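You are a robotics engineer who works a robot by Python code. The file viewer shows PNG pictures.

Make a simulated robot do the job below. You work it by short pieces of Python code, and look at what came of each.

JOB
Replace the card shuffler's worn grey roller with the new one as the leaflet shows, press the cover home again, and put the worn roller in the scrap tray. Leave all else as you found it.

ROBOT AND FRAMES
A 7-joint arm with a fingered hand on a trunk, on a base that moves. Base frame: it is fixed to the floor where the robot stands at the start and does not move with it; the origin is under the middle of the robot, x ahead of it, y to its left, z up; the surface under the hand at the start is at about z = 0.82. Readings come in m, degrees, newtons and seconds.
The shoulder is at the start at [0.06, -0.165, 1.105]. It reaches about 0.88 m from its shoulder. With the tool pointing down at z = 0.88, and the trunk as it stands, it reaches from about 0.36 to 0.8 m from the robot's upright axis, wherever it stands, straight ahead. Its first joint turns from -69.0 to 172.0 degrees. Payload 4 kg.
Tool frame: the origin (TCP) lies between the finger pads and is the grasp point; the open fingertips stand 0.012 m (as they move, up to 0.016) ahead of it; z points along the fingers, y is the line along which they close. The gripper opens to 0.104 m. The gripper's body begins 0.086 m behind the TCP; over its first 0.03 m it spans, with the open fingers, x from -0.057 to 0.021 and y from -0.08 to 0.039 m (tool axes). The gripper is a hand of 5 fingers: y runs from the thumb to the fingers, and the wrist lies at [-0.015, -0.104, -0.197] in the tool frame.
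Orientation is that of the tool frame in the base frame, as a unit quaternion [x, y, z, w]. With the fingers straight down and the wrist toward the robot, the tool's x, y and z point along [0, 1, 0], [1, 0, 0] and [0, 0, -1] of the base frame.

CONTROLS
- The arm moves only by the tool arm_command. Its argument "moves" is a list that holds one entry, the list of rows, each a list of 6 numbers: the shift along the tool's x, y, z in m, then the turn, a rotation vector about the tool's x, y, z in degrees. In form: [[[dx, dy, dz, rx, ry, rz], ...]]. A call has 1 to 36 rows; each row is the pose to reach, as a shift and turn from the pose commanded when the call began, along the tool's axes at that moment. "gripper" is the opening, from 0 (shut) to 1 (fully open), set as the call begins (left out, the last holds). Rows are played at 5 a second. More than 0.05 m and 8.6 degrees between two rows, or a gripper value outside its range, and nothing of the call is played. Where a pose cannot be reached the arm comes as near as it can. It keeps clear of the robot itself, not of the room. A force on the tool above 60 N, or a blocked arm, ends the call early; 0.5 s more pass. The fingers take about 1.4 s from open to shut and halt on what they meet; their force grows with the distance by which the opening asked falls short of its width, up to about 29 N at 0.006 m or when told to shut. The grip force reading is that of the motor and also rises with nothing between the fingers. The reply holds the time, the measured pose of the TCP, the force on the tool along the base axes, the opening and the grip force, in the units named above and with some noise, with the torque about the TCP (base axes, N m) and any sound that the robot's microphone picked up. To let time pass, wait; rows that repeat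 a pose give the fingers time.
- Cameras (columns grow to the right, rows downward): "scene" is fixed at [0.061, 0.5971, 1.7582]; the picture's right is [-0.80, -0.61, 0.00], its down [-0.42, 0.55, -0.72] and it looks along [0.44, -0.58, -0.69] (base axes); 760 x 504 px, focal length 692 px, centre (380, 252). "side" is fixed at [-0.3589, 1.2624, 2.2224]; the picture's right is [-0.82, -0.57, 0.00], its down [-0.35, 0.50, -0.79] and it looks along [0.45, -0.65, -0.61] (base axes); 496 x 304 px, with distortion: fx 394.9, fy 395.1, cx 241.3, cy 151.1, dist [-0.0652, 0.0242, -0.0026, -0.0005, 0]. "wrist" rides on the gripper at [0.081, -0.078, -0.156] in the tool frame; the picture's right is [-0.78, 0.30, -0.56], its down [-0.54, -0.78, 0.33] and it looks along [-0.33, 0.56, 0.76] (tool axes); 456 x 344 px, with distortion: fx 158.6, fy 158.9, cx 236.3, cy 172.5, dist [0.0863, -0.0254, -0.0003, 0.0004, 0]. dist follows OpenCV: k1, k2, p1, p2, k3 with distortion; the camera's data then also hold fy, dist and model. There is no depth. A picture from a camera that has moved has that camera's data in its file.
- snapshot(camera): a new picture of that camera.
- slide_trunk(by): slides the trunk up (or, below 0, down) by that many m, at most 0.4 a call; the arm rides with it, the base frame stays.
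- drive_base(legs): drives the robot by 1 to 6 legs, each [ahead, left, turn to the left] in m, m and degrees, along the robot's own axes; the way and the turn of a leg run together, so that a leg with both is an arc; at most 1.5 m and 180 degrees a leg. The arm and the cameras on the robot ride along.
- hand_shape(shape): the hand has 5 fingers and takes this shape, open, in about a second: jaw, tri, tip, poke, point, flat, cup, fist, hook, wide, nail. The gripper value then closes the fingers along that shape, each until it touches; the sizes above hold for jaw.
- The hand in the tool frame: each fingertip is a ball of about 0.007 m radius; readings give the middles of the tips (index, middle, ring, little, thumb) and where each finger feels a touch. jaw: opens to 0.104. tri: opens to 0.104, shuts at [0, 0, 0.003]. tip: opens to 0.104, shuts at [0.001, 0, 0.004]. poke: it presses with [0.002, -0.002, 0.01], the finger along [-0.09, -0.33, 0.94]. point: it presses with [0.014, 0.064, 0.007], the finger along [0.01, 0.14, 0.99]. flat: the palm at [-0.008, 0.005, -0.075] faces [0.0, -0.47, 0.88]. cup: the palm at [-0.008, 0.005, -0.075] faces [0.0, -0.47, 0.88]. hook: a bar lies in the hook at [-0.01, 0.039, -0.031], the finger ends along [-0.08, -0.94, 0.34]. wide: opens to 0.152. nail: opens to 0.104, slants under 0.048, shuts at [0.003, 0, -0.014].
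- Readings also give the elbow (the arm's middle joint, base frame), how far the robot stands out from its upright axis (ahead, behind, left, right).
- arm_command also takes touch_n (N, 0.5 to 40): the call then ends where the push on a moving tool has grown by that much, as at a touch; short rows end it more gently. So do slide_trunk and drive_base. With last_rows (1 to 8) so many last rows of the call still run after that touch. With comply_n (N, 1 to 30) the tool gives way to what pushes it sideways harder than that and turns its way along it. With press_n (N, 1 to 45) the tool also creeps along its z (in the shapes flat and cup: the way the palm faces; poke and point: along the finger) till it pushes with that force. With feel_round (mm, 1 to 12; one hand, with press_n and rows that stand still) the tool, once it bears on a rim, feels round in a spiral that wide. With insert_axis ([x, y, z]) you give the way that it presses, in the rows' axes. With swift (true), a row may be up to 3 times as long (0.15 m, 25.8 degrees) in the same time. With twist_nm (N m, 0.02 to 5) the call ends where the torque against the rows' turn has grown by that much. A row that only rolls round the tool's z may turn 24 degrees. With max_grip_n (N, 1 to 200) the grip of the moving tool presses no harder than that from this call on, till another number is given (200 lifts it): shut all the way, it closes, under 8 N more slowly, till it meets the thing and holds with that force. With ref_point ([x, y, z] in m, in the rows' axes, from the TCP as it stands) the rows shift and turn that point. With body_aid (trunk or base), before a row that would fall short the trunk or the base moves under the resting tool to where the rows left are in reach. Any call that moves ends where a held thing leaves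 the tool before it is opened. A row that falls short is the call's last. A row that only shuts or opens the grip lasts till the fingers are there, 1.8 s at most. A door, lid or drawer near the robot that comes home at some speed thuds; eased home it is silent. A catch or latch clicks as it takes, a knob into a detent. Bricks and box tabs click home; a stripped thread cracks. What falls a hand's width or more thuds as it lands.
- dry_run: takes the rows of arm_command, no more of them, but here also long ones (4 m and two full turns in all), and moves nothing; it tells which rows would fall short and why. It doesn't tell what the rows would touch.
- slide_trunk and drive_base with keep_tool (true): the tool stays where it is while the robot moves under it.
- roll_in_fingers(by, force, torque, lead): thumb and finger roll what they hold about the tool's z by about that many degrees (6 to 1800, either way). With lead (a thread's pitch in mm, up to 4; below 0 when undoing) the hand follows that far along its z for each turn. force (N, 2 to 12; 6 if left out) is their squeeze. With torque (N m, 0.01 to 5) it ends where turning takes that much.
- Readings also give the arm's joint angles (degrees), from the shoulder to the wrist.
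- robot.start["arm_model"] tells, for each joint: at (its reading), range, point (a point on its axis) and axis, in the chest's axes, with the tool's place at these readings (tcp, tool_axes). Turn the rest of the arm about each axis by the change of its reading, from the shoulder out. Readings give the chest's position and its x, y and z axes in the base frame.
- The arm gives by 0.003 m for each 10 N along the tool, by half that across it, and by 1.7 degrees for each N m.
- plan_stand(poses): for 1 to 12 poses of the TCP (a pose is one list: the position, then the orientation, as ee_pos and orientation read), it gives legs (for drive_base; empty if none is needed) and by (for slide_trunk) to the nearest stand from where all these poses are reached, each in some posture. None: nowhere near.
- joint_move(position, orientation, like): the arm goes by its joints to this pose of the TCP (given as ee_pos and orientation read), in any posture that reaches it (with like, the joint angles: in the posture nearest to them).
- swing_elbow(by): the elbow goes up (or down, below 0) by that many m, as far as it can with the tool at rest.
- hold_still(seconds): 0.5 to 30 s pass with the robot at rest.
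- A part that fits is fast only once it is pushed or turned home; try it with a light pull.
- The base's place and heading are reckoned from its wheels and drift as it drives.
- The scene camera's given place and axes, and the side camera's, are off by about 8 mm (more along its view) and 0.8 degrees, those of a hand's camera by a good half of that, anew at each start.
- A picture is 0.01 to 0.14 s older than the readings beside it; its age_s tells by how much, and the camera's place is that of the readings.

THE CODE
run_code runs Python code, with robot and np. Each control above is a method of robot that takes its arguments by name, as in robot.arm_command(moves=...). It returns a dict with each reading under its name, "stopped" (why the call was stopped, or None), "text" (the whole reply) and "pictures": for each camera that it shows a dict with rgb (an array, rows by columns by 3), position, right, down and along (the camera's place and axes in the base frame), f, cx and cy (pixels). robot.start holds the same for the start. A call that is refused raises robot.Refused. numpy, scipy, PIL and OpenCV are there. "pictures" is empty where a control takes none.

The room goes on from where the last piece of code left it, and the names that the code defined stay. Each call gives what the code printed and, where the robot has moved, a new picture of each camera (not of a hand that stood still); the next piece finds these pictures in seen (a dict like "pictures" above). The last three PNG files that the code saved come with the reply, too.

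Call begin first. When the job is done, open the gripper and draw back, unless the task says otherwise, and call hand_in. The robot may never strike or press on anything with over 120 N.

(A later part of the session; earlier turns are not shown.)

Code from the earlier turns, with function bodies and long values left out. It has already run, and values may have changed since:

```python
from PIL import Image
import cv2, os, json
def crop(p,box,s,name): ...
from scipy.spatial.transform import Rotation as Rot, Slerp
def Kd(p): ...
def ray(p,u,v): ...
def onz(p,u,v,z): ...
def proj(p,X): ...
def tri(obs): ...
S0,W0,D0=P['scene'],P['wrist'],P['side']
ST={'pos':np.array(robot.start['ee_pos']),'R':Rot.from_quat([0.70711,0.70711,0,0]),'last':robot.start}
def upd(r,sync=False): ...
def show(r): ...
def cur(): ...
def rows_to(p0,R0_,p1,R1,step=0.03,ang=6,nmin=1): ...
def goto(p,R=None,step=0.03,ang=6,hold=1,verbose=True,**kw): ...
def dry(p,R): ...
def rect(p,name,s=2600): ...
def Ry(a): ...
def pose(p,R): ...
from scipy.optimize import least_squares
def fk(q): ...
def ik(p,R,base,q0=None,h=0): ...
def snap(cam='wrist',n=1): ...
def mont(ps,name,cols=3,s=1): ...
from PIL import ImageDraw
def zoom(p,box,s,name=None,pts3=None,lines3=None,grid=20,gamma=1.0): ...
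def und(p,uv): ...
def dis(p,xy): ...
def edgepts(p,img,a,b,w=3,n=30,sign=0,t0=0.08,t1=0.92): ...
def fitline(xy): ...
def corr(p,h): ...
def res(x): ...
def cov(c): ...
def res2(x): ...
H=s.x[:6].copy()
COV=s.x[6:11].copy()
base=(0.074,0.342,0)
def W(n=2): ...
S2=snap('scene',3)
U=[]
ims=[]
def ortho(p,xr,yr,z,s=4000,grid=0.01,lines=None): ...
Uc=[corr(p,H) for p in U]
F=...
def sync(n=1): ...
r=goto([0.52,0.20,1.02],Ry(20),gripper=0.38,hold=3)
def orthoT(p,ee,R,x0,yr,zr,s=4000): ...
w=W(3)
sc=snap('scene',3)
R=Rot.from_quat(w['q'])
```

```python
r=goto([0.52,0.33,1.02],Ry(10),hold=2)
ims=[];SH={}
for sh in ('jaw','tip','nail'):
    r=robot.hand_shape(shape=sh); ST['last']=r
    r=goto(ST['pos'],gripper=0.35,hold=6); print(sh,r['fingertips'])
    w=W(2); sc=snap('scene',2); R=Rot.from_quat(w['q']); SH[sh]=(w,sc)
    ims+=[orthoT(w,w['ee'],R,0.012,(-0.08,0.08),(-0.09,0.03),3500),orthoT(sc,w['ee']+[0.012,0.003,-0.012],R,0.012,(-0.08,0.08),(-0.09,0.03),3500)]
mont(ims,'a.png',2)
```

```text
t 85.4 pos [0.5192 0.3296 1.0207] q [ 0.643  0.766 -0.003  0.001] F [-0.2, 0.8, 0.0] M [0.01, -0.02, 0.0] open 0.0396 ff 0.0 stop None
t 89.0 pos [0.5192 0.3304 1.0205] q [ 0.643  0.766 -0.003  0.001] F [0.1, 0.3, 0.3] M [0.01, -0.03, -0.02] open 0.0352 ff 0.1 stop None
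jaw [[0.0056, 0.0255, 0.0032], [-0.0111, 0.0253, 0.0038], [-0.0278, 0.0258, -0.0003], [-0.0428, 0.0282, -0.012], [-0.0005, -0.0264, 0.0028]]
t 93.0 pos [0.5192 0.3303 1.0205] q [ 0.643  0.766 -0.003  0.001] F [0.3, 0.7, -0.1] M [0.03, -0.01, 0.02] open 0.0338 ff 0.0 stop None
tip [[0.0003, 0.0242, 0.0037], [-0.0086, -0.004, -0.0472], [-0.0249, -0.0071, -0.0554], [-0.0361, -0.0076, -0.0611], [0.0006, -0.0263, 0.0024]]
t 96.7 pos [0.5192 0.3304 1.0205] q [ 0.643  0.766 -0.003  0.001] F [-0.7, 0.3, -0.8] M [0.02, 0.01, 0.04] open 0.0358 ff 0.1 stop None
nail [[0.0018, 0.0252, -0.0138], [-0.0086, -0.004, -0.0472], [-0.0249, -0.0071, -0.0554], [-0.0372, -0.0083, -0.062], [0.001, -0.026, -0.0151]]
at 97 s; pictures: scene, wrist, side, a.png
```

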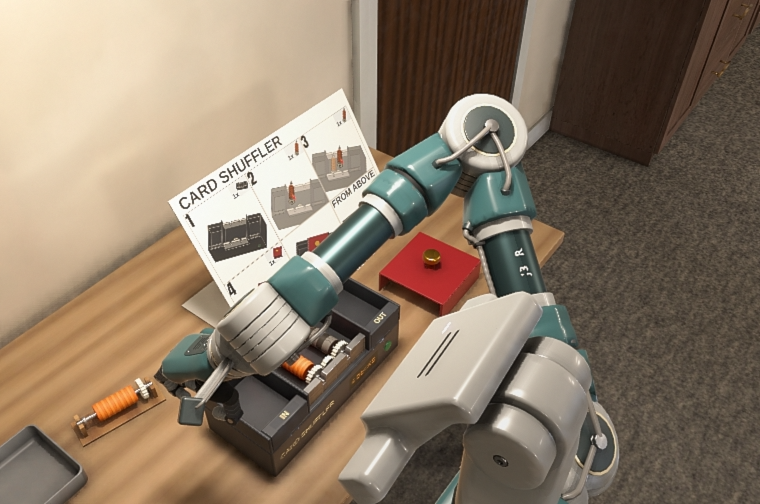

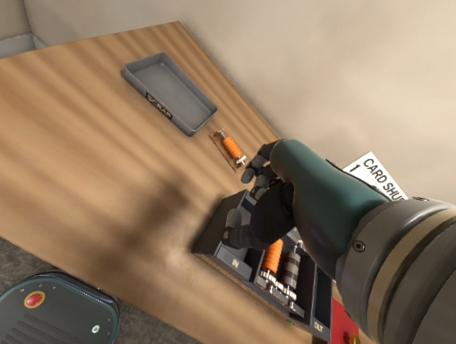

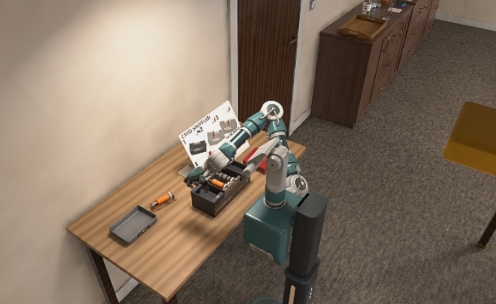

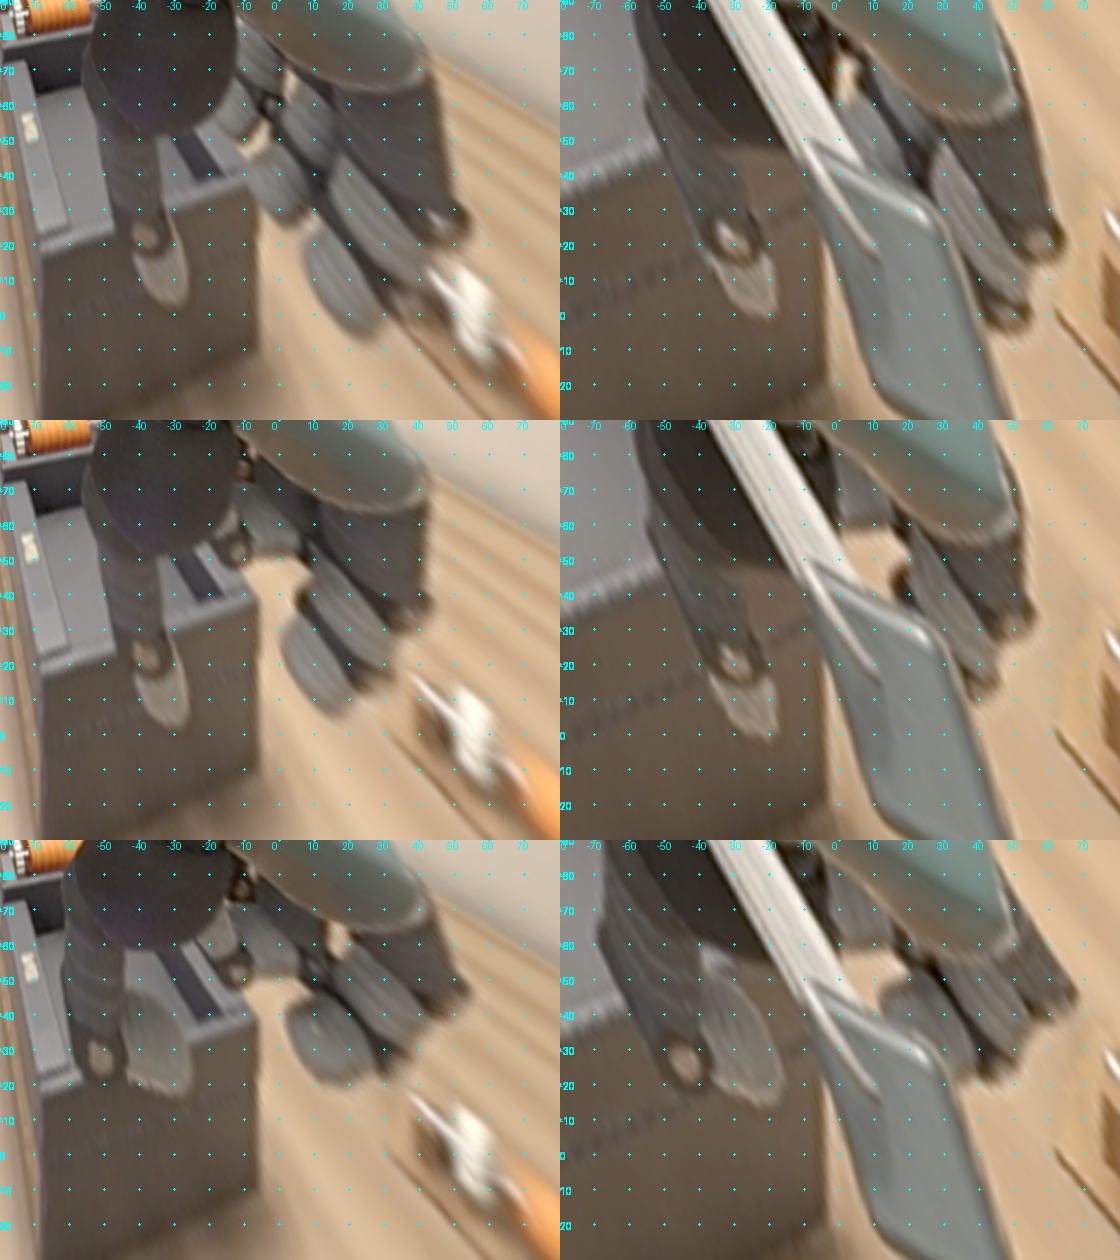

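```python
pv=np.array([0.50,0.36,1.2])
xd=S0['position']-pv; xd/=np.linalg.norm(xd)
hd=np.array([0.75,0.6,0.0]); hd-=xd*(hd@xd); hd/=np.linalg.norm(hd)
# hand direction in tool yz: (0.467,0.884)
e2=np.cross(xd,hd)
zt=0.884*hd+0.467*e2; yt=np.cross(zt,xd)
Rv=Rot.from_matrix(np.array([xd,yt,zt]).T)
print(Rv.as_matrix(), (ST['R'].inv()*Rv).magnitude()*57.3)
print(ik(pv,Rv,base,np.array(ST['last']['joint angles'])))
dry(pv,Rv)
```

```text
[[-0.5864  0.7305  0.3501]
 [ 0.3167 -0.1911  0.9291]
 [ 0.7456  0.6557 -0.1193]] 83.71425740261634
(np.float64(10.640801570872854), array([  41.2608,   38.8152,  -23.3977,  143.    , -151.8046,   42.2756,  -89.8347]))
would fall short: row 9, 10, 11, 12, 13, 14 (row 9: joint 4 at its end (1 is at the shoulder); short by 0.012 m and 6.0 degrees; the last pose is in reach with the trunk moved by -0.1 m; with body_aid the robot looks for a place from which the rows are in reach)
fingertips at the last pose, as now bent (base frame): [[0.512, 0.344, 1.218], [0.486, 0.315, 1.195], [0.49, 0.303, 1.182], [0.494, 0.293, 1.173], [0.475, 0.352, 1.184]]
at 97 s; pictures: scene, wrist, side
```

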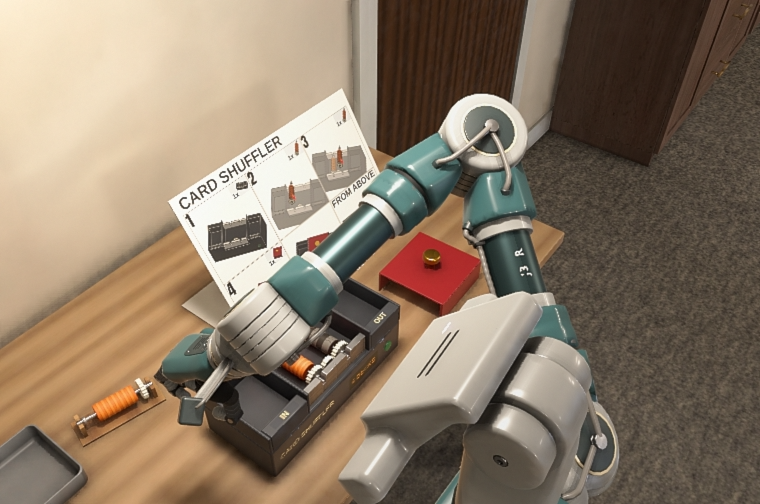

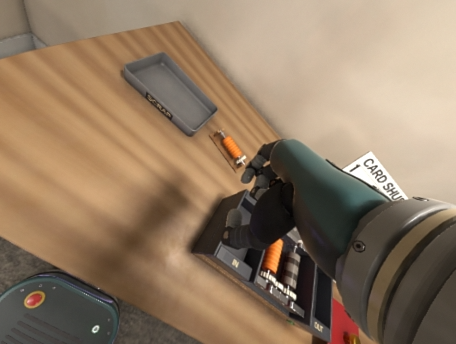

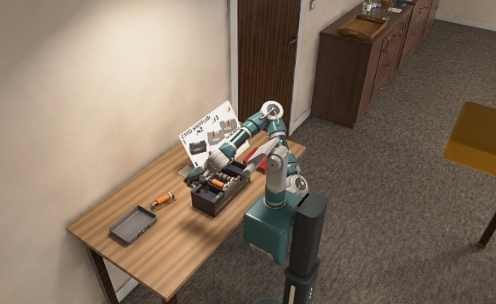

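```python
pv=np.array([0.60,0.41,1.17])
xd=S0['position']-pv; xd/=np.linalg.norm(xd)
hd=np.array([0.35,0.9,0.0]); hd-=xd*(hd@xd); hd/=np.linalg.norm(hd)
e2=np.cross(xd,hd)
zt=0.884*hd+0.467*e2; yt=np.cross(zt,xd)
Rv=Rot.from_matrix(np.array([xd,yt,zt]).T)
e,q=ik(pv,Rv,base,np.array(ST['last']['joint angles'])); print(e,q,hd,np.array(fk(q)[2])+[0.077,0.34,1.12],proj(S0,pv),ST['last']['elbow'])
dry(pv,Rv)
```

```text
0.0007220456418290836 [  95.7924   50.6246  -88.5721  112.0588 -107.8164   -3.6373 -109.8386] [0.3457 0.9382 0.0184] [[ 0.1339  0.2469  1.1202]
 [ 0.1339  0.1769  1.1204]
 [ 0.1982  0.0981  1.1272]
 [ 0.3637 -0.0732  1.1452]
 [ 0.4297  0.0072  1.1545]
 [ 0.5326  0.1983  1.17  ]
 [ 0.5572  0.2469  1.1771]] [[ 88.263  342.1167]] [0.3627, -0.0054, 1.2935]
every row is in reach
fingertips at the last pose, as now bent (base frame): [[0.618, 0.403, 1.189], [0.603, 0.363, 1.174], [0.612, 0.351, 1.163], [0.619, 0.342, 1.156], [0.58, 0.391, 1.157]]
at 97 s; pictures: scene, wrist, side
```

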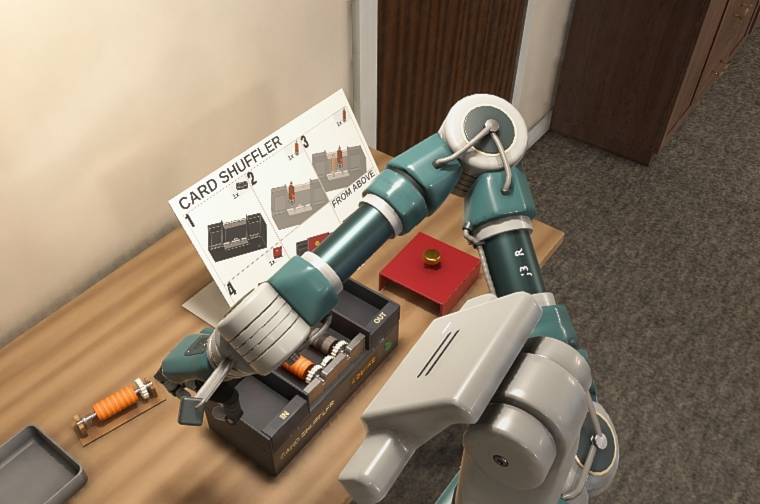

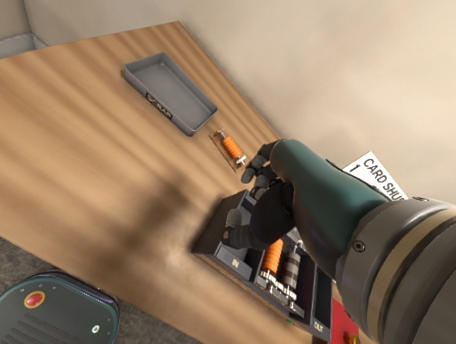

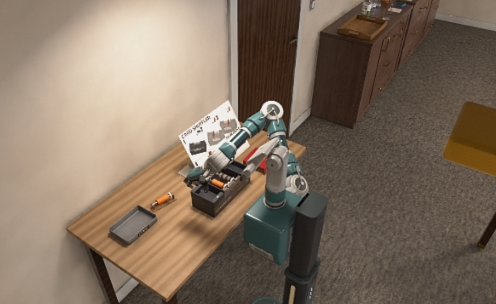

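```python
r=goto([0.55,0.36,1.12],hold=0)
r=goto(pv,Rv,hold=3)
ims=[];SH={}
for sh,g in (('tip',0.35),('tri',0.35),('jaw',0.35),('wide',0.24)):
    r=robot.hand_shape(shape=sh); ST['last']=r
    r=goto(ST['pos'],gripper=g,hold=6); print(sh,r['fingertips'])
    sc=snap('scene',2); R=Rot.from_quat(sc['q']); SH[sh]=sc
    ims+=[orthoT(sc,sc['ee']+[0.012,0.003,-0.012],R,0.005,(-0.08,0.08),(-0.10,0.03),4500)]
mont(ims,'a.png',2)
```

```text
t 98.1 pos [0.5493 0.3619 1.1191] q [ 0.643  0.766 -0.003  0.001] F [0.3, 1.0, -0.8] M [-0.01, -0.02, -0.06] open 0.0358 ff 0.1 stop None
t 102.1 pos [0.5995 0.4107 1.1671] q [ 0.334  0.74   0.53  -0.246] F [0.4, -1.0, 0.6] M [0.04, 0.02, -0.03] open 0.0358 ff 0.0 stop None
t 105.9 pos [0.5995 0.4107 1.1674] q [ 0.334  0.74   0.53  -0.246] F [0.4, 0.0, 0.2] M [0.0, -0.02, -0.02] open 0.033 ff 0.2 stop None
tip [[-0.0002, 0.0247, 0.0036], [-0.0086, -0.004, -0.0472], [-0.0251, -0.007, -0.0557], [-0.0372, -0.0083, -0.062], [-0.0003, -0.0259, 0.0027]]
t 109.9 pos [0.5995 0.4107 1.1674] q [ 0.334  0.74   0.53  -0.246] F [-0.6, -0.4, 0.2] M [0.03, -0.01, -0.02] open 0.0363 ff 0.1 stop None
tri [[0.0072, 0.0248, 0.0039], [-0.0091, 0.0249, 0.0044], [-0.0249, -0.0068, -0.0558], [-0.0359, -0.0084, -0.0619], [0.0001, -0.0265, 0.0034]]
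t 113.9 pos [0.5995 0.4107 1.1674] q [ 0.334  0.74   0.53  -0.246] F [-0.3, -0.4, 0.0] M [-0.02, -0.01, 0.0] open 0.035 ff 0.0 stop None
jaw [[0.0062, 0.0248, 0.0043], [-0.0107, 0.0244, 0.0034], [-0.0274, 0.0257, 0.0011], [-0.0427, 0.0283, -0.0113], [0.0003, -0.0259, 0.0028]]
t 118.4 pos [0.5995 0.4107 1.1674] q [ 0.334  0.74   0.53  -0.246] F [0.2, 0.1, 0.5] M [0.02, -0.01, 0.0] open 0.0345 ff 0.1 stop None
wide [[0.0061, 0.0249, 0.0031], [-0.011, 0.0251, 0.0039], [-0.0265, 0.0258, 0.0002], [-0.0431, 0.0288, -0.0118], [-0.0003, -0.0266, 0.0026]]
at 118 s; pictures: scene, wrist, side, a.png
```

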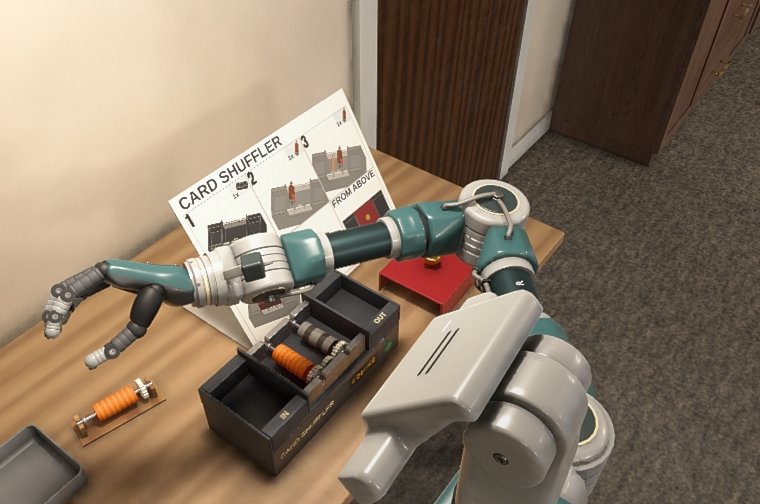

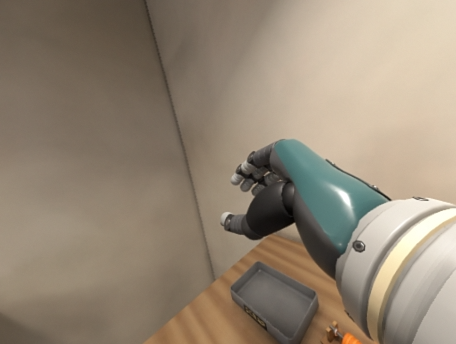

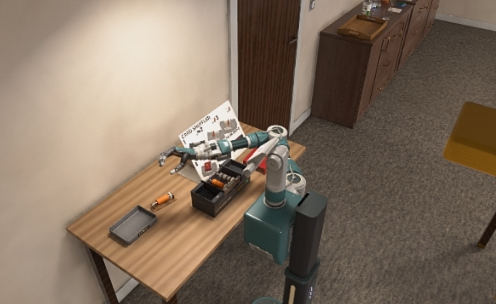

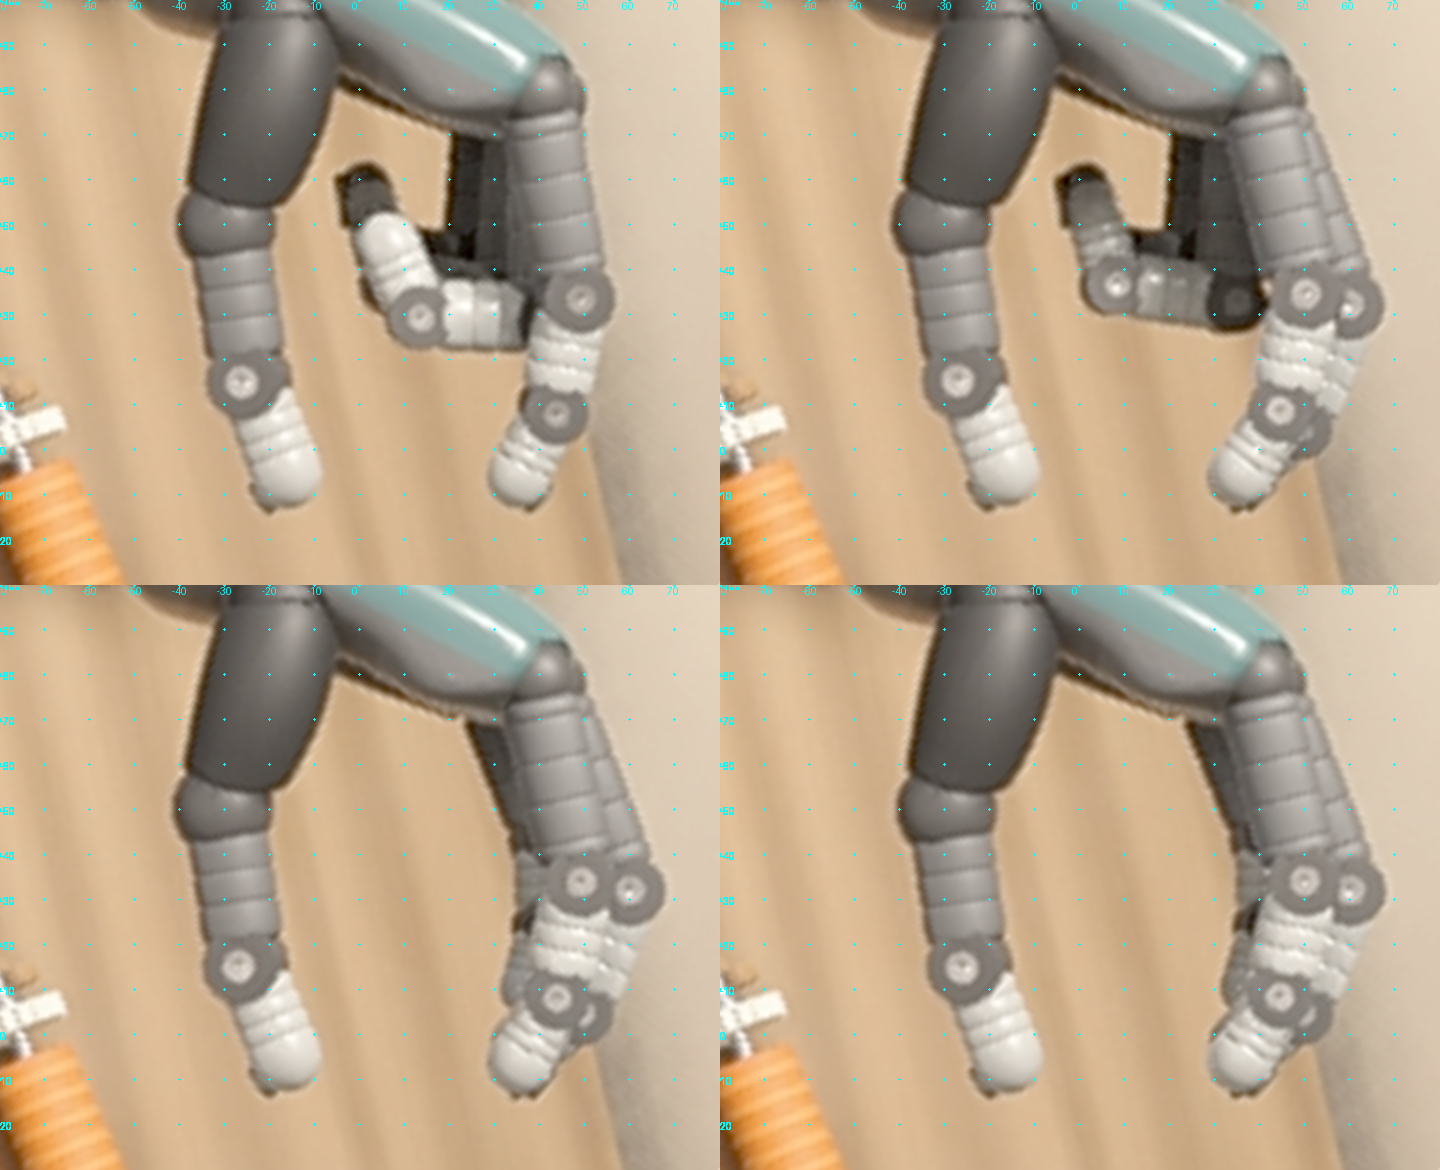

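```python
sc=SH['tip']; R=Rot.from_quat(sc['q'])
def pixT(y,z): return proj(sc,R.apply([0.005,y,z])+sc['ee']+[0.012,0.003,-0.012])[0]
cc=cov(COV)
SO=[(cc['FL'],(307.8,391.8),1),(cc['FR'],(367.2,332.4),1),(cc['BR'],(300.9,292.9),1),(cc['BL'],(239.2,347.2),1),(np.array([0.805,0.1315,1.083]),(168,201),0.3),
    (sc['ee']+R.apply([0,0.0247,0.0036]),pixT(0.0355,0.0055),0.7),(sc['ee']+R.apply([0,-0.0259,0.0027]),pixT(-0.016,0.0045),0.7)]
def res3(h):
    c=corr(S0,h); return np.r_[np.concatenate([(proj(c,X)[0]-uv)*w for X,uv,w in SO]),h[:3]/0.015*0.5,h[3:]/np.radians(1)*0.5]
s3=least_squares(res3,np.zeros(6),x_scale=0.001); HS=s3.x; print(HS[:3],np.degrees(HS[3:]),np.round(s3.fun,1))
def SC(n=2): return corr(snap('scene',n),HS)
r=robot.hand_shape(shape='tip'); ST['last']=r
r=goto([0.58,0.36,1.10],Ry(0),hold=1)
sync()
N=[]
for p,a in [([0.76,0.27,0.90],0),([0.71,0.27,0.90],-20),([0.71,0.29,0.93],-45),([0.735,0.33,0.90],-14)]:
    dry(p,Ry(a))
S2c=corr(S2,HS)
mont([ortho(S2c,(0.465,0.62),(0.045,0.185),0.912),ortho(S2c,(0.68,0.835),(0.28,0.42),0.84)],'a.png',2)
```

```text
[ 0.0085  0.0018 -0.0002] [ 0.1562  0.443  -0.3211] [-0.4  0.6  0.  -0.6  0.2  0.1  0.2 -0.  -0.6 -0.2  0.3 -0.1 -0.1 -0.   0.3  0.1 -0.   0.1  0.2 -0.2]
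t 123.7 pos [0.5808 0.3613 1.0981] q [ 0.707  0.708 -0.003  0.   ] F [0.0, 0.1, 0.1] M [0.01, -0.02, -0.01] open 0.104 ff 0.0 stop None
every row is in reach
fingertips at the last pose, as now bent (base frame): [[0.818, 0.268, 0.899], [0.756, 0.259, 0.948], [0.753, 0.244, 0.956], [0.751, 0.233, 0.963], [0.7, 0.268, 0.899]]
every row is in reach
fingertips at the last pose, as now bent (base frame): [[0.765, 0.249, 0.899], [0.703, 0.262, 0.948], [0.695, 0.248, 0.956], [0.689, 0.238, 0.963], [0.654, 0.289, 0.899]]
every row is in reach
fingertips at the last pose, as now bent (base frame): [[0.751, 0.247, 0.929], [0.701, 0.285, 0.978], [0.687, 0.276, 0.986], [0.678, 0.27, 0.993], [0.668, 0.331, 0.928]]
every row is in reach
fingertips at the last pose, as now bent (base frame): [[0.792, 0.314, 0.899], [0.729, 0.321, 0.948], [0.722, 0.306, 0.956], [0.718, 0.296, 0.963], [0.677, 0.343, 0.898]]
at 124 s; pictures: scene, wrist, side, a.png
```

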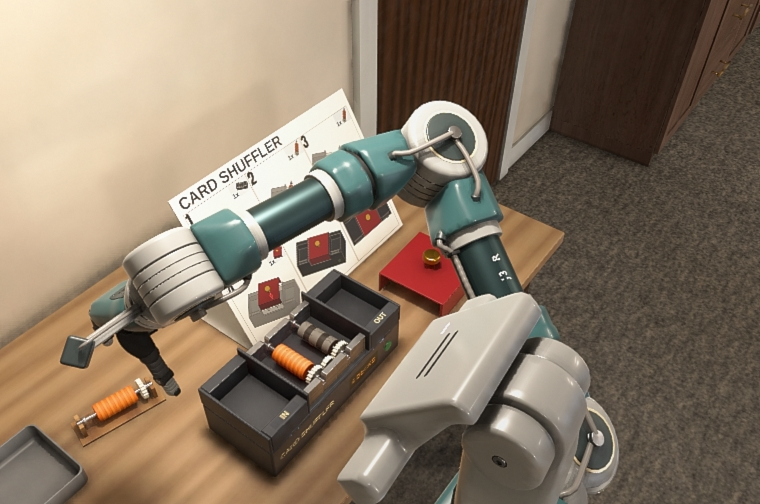

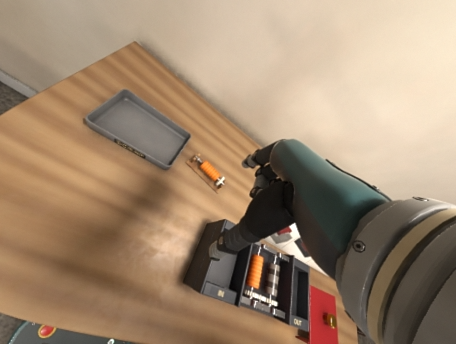

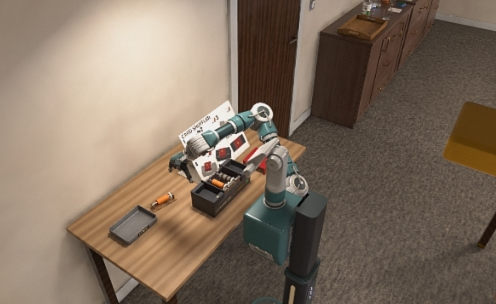

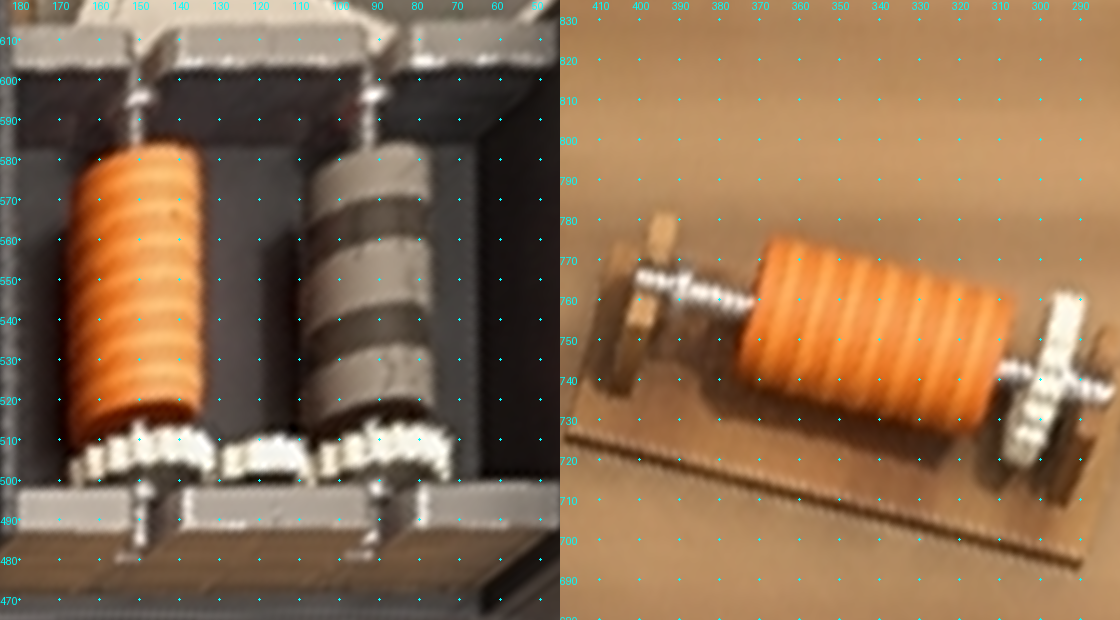

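```python
r=goto([0.74,0.29,1.0],Ry(0),gripper=0.35,hold=0)
for p,a in [([0.77,0.27,0.905],0),([0.72,0.27,0.905],-25),([0.71,0.29,0.92],-55),([0.745,0.33,0.90],-14)]:
    r=goto(p,Ry(a),hold=4,step=0.02); N.append(W(3))
mont([ortho(p,(0.68,0.82),(0.26,0.42),0.846) for p in N]+[ortho(S2c,(0.68,0.82),(0.26,0.42),0.846)],'a.png',3)
```

```text
t 126.1 pos [0.7408 0.2894 0.9999] q [0.706 0.708 0.    0.002] F [-0.2, 0.6, 0.9] M [-0.04, -0.03, 0.03] open 0.0358 ff 0.2 stop None
t 128.4 pos [0.771  0.2682 0.9044] q [0.706 0.708 0.    0.002] F [-0.2, -1.3, -0.2] M [-0.03, -0.03, -0.01] open 0.0358 ff 0.0 stop None
t 130.2 pos [0.7199 0.2689 0.9036] q [ 0.844  0.537 -0.001  0.003] F [-0.2, 0.2, 1.0] M [0.02, -0.02, 0.02] open 0.0358 ff 0.0 stop None
t 132.3 pos [0.7099 0.2891 0.9209] q [0.954 0.299 0.002 0.   ] F [0.2, 0.3, -0.1] M [-0.01, -0.04, 0.02] open 0.0358 ff 0.0 stop None
t 134.6 pos [0.7463 0.328  0.9   ] q [0.79  0.614 0.002 0.001] F [0.0, 0.5, 0.7] M [0.01, -0.01, -0.03] open 0.0358 ff 0.1 stop None
at 135 s; pictures: scene, wrist, side, a.png
```

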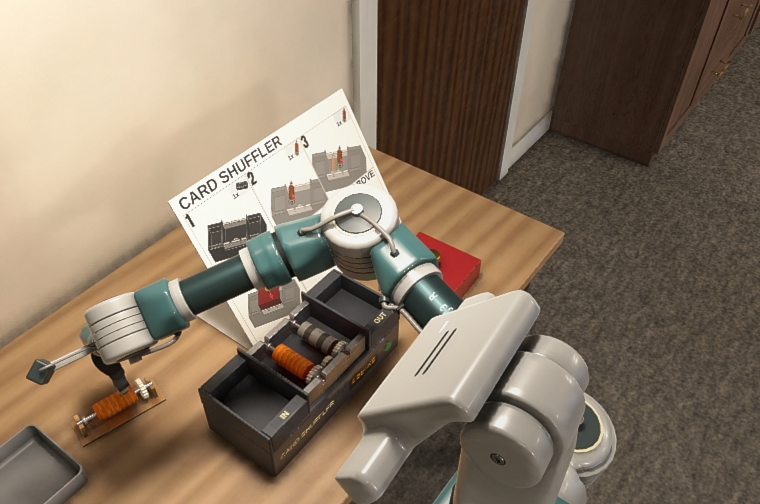

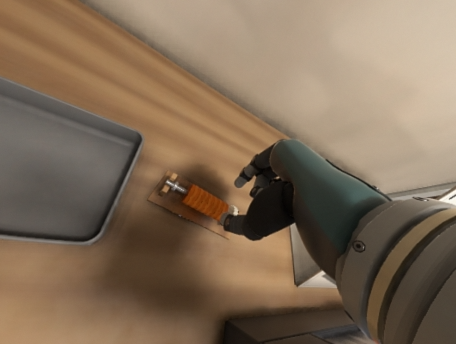

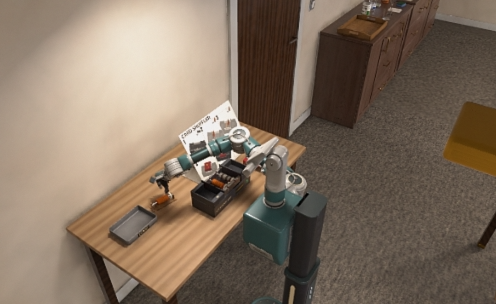

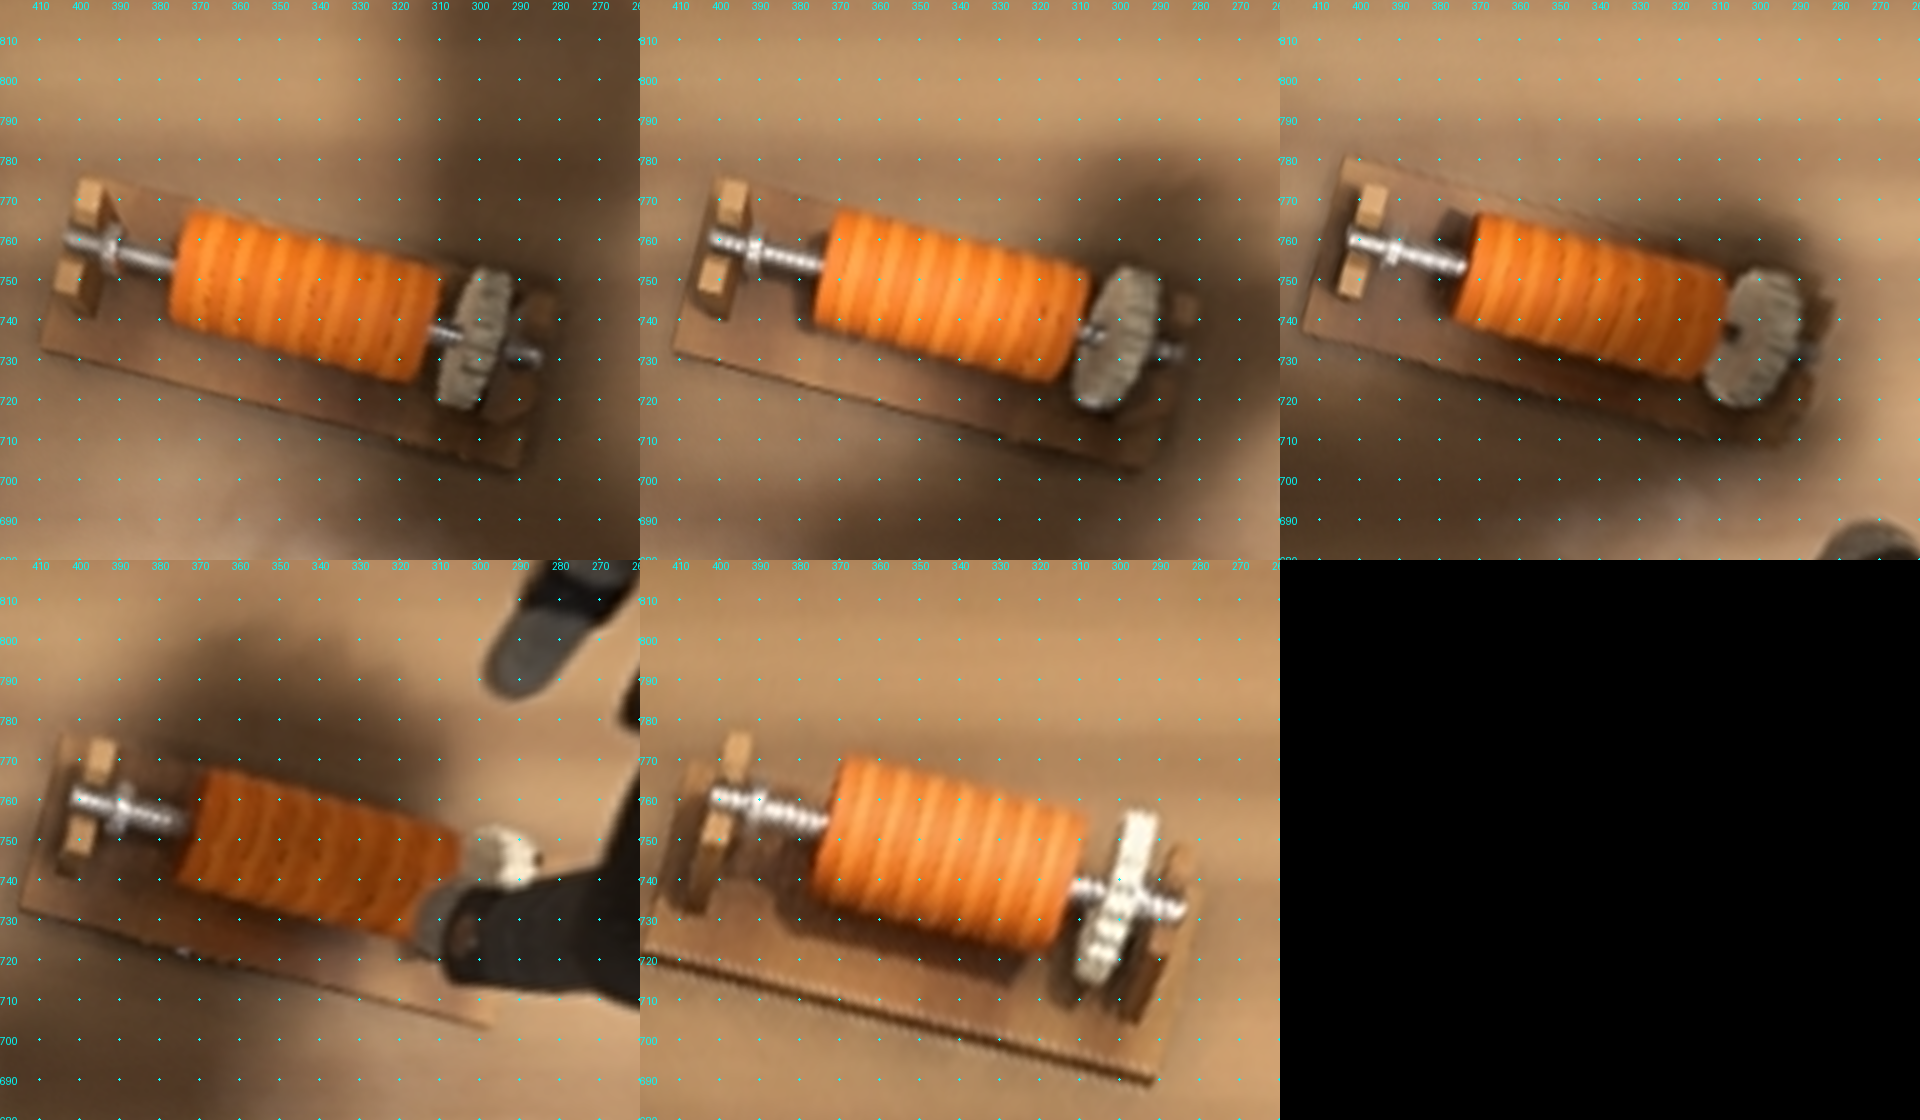

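```python
NEW=np.array([0.7458,0.3435,0.8465]); NEWa=-13.6
AX=np.array([0.5437,0.094,0.914])
Rg=Rot.from_euler('x',-8,degrees=True)*Ry(-90)
def tcp_for(c,R,off=(0,-0.0005,0.003)): return np.array(c)-R.apply(off)
G=tcp_for(AX+[-0.002,0,0],Rg); print(G)
r=goto([0.72,0.33,1.0],hold=0)
dry(G+[0,0,0.08],Rg)
r=goto(G+[0,0,0.08],Rg,gripper=0.34,hold=2)
dry(G,Rg)
sync()
r=goto(G+[0,0,0.04],Rg,step=0.01,hold=3); print(r['text'])
w=W(3); sc=SC(2)
def rollerlines(c,R,r_=0.0145):
    # R: roller frame, x toward the collar end
    L=[[c+R.apply([-0.062,0,0]),c+R.apply([0.062,0,0])]]
    for x,rr in ((-0.0325,r_),(0.0325,r_),(-0.040,0.017),(-0.048,0.017),(0.0505,0.0055)):
        L.append([c+R.apply([x,rr*np.cos(t),rr*np.sin(t)]) for t in np.linspace(0,2*np.pi,17)])
    return L
I=Rot.identity()
mont([zoom(sc,(250,270,380,400),6),zoom(w,(160,140,290,270),6,lines3=rollerlines(AX,I,0.0135),gamma=0.7)],'a.png',2)
```

```text
[0.5417 0.0939 0.917 ]
t 135.9 pos [0.7199 0.3288 1.0006] q [0.79  0.614 0.002 0.001] F [0.1, 0.1, 0.0] M [0.03, 0.0, 0.0] open 0.0358 ff 0.1 stop None
every row is in reach
fingertips at the last pose, as now bent (base frame): [[0.541, 0.068, 0.997], [0.532, 0.103, 1.044], [0.516, 0.108, 1.051], [0.505, 0.111, 1.058], [0.541, 0.118, 0.991]]
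t 139.3 pos [0.5401 0.0927 0.9975] q [0.997 0.001 0.001 0.071] F [-0.5, 0.3, -0.2] M [-0.02, -0.02, -0.01] open 0.0358 ff 0.1 stop None
every row is in reach
fingertips at the last pose, as now bent (base frame): [[0.541, 0.067, 0.917], [0.532, 0.102, 0.964], [0.516, 0.107, 0.971], [0.505, 0.11, 0.978], [0.542, 0.118, 0.911]]
t 141.4 pos [0.5432 0.0929 0.9577] q [0.997 0.001 0.    0.071] F [0.4, 0.3, -0.9] M [0.0, -0.03, 0.0] open 0.0358 ff 0.0 stop None
clock: 141.4
ee_pos: [0.5432, 0.0929, 0.9577]
orientation: [0.997, 0.001, 0.0, 0.071]
wrist_force: [0.4, 0.3, -0.9]
mean force: [-0.12, -0.29, -0.18]
moment: [0.0, -0.03, 0.0]
opening: 0.0358
finger_force: 0.0
shape: tip
fingertips: [[0.0008, 0.0248, 0.0044], [-0.0094, -0.0029, -0.0473], [-0.025, -0.0076, -0.0551], [-0.0359, -0.0091, -0.062], [-0.0002, -0.026, 0.0032]]
joint angles: [123.9, 39.2, -129.2, 113.9, -92.1, 106.6, -26.8]
elbow: [0.3664, -0.0227, 1.2615]
joints allow a turn about the tool's z of: [220.0, -120.0]
trunk travel left (down, up): [-0.616, 0.294]
robot x, y, heading: [0.0742, 0.342, 0.1]
stands out: [0.503, 0.24, 0.24, 0.448]
chest position: [0.0767, 0.341, 1.1202]
chest axes: [[1.0, 0.0001, -0.0024], [-0.0001, 1.0, 0.0025], [0.0024, -0.0025, 1.0]]
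at 141 s; pictures: scene, wrist, side, a.png
```

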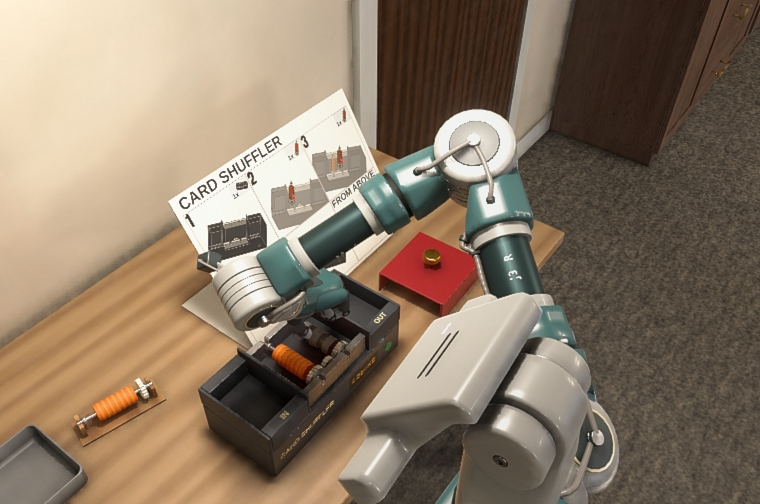

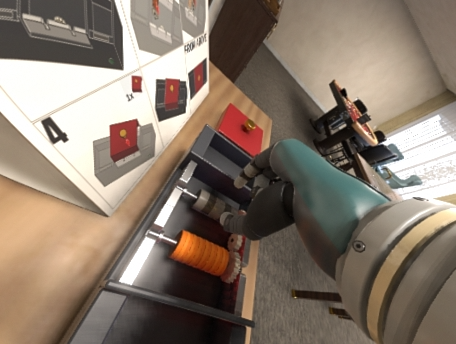

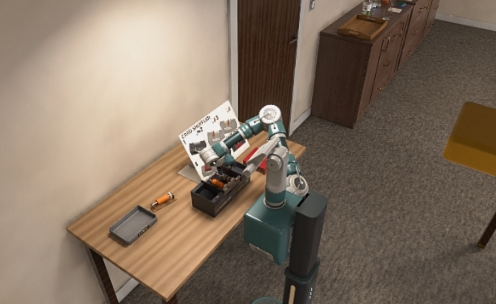

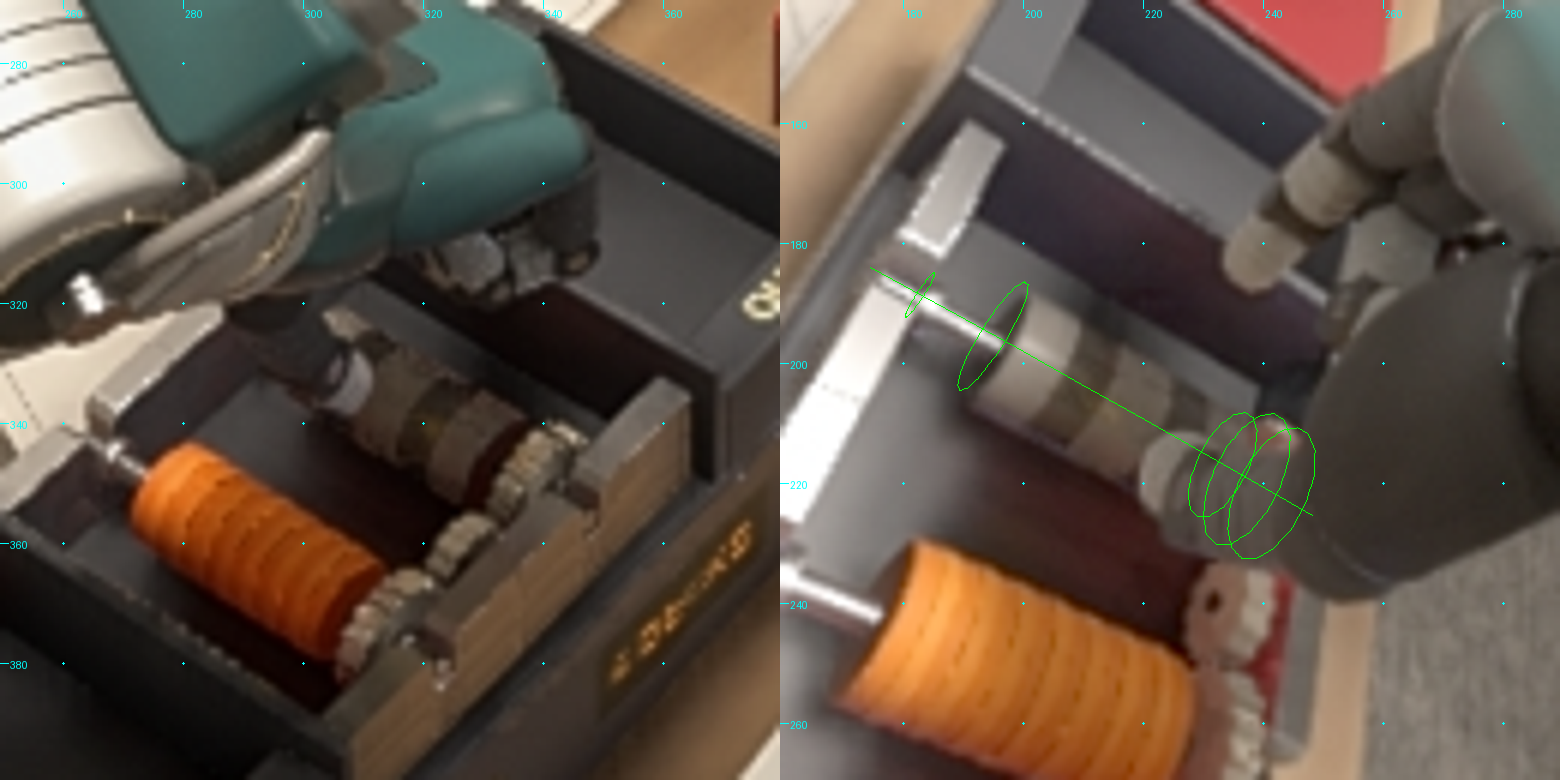

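```python
G=np.array([0.5417,0.0948,0.917])
sync()
r=goto(G+[0,0,0.035],Rg,gripper=0.315,hold=3); print(r['fingertips'])
r=goto(G,Rg,step=0.003,touch_n=2.5,hold=3); print(r['text'])
w=W(3); sc=SC(2); Wold0=w
mont([zoom(sc,(250,270,380,400),6,gamma=0.7),zoom(w,(160,130,290,260),6,lines3=rollerlines(AX,I,0.0135),gamma=0.7)],'a.png',2)
```

```text
t 142.8 pos [0.5423 0.0956 0.9497] q [ 0.998 -0.003 -0.002  0.067] F [0.1, -0.2, 0.1] M [-0.02, 0.04, 0.0] open 0.0338 ff 0.0 stop None
[[0.0014, 0.0228, 0.0034], [-0.0079, -0.0046, -0.0474], [-0.025, -0.0076, -0.0551], [-0.0365, -0.0075, -0.0608], [-0.0002, -0.025, 0.0032]]
t 146.0 pos [0.5424 0.0964 0.9163] q [ 0.998 -0.003 -0.002  0.068] F [0.3, 0.4, 0.4] M [0.03, -0.02, 0.0] open 0.034 ff 0.0 stop None
clock: 146.0
ee_pos: [0.5424, 0.0964, 0.9163]
orientation: [0.998, -0.003, -0.002, 0.068]
wrist_force: [0.3, 0.4, 0.4]
mean force: [-0.24, -0.37, -0.15]
moment: [0.03, -0.02, 0.0]
opening: 0.034
finger_force: 0.0
shape: tip
fingertips: [[-0.0005, 0.0231, 0.0037], [-0.0079, -0.0046, -0.0474], [-0.025, -0.0076, -0.0551], [-0.0365, -0.0075, -0.0608], [-0.0002, -0.025, 0.0032]]
joint angles: [118.9, 38.3, -130.3, 113.6, -94.4, 103.8, -23.4]
elbow: [0.382, -0.02, 1.2417]
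joints allow a turn about the tool's z of: [220.0, -120.0]
trunk travel left (down, up): [-0.616, 0.294]
robot x, y, heading: [0.0742, 0.342, 0.1]
stands out: [0.503, 0.24, 0.24, 0.444]
chest position: [0.0768, 0.341, 1.1202]
chest axes: [[1.0, 0.0001, -0.0025], [-0.0001, 1.0, 0.0025], [0.0025, -0.0025, 1.0]]
at 146 s; pictures: scene, wrist, side, a.png
```

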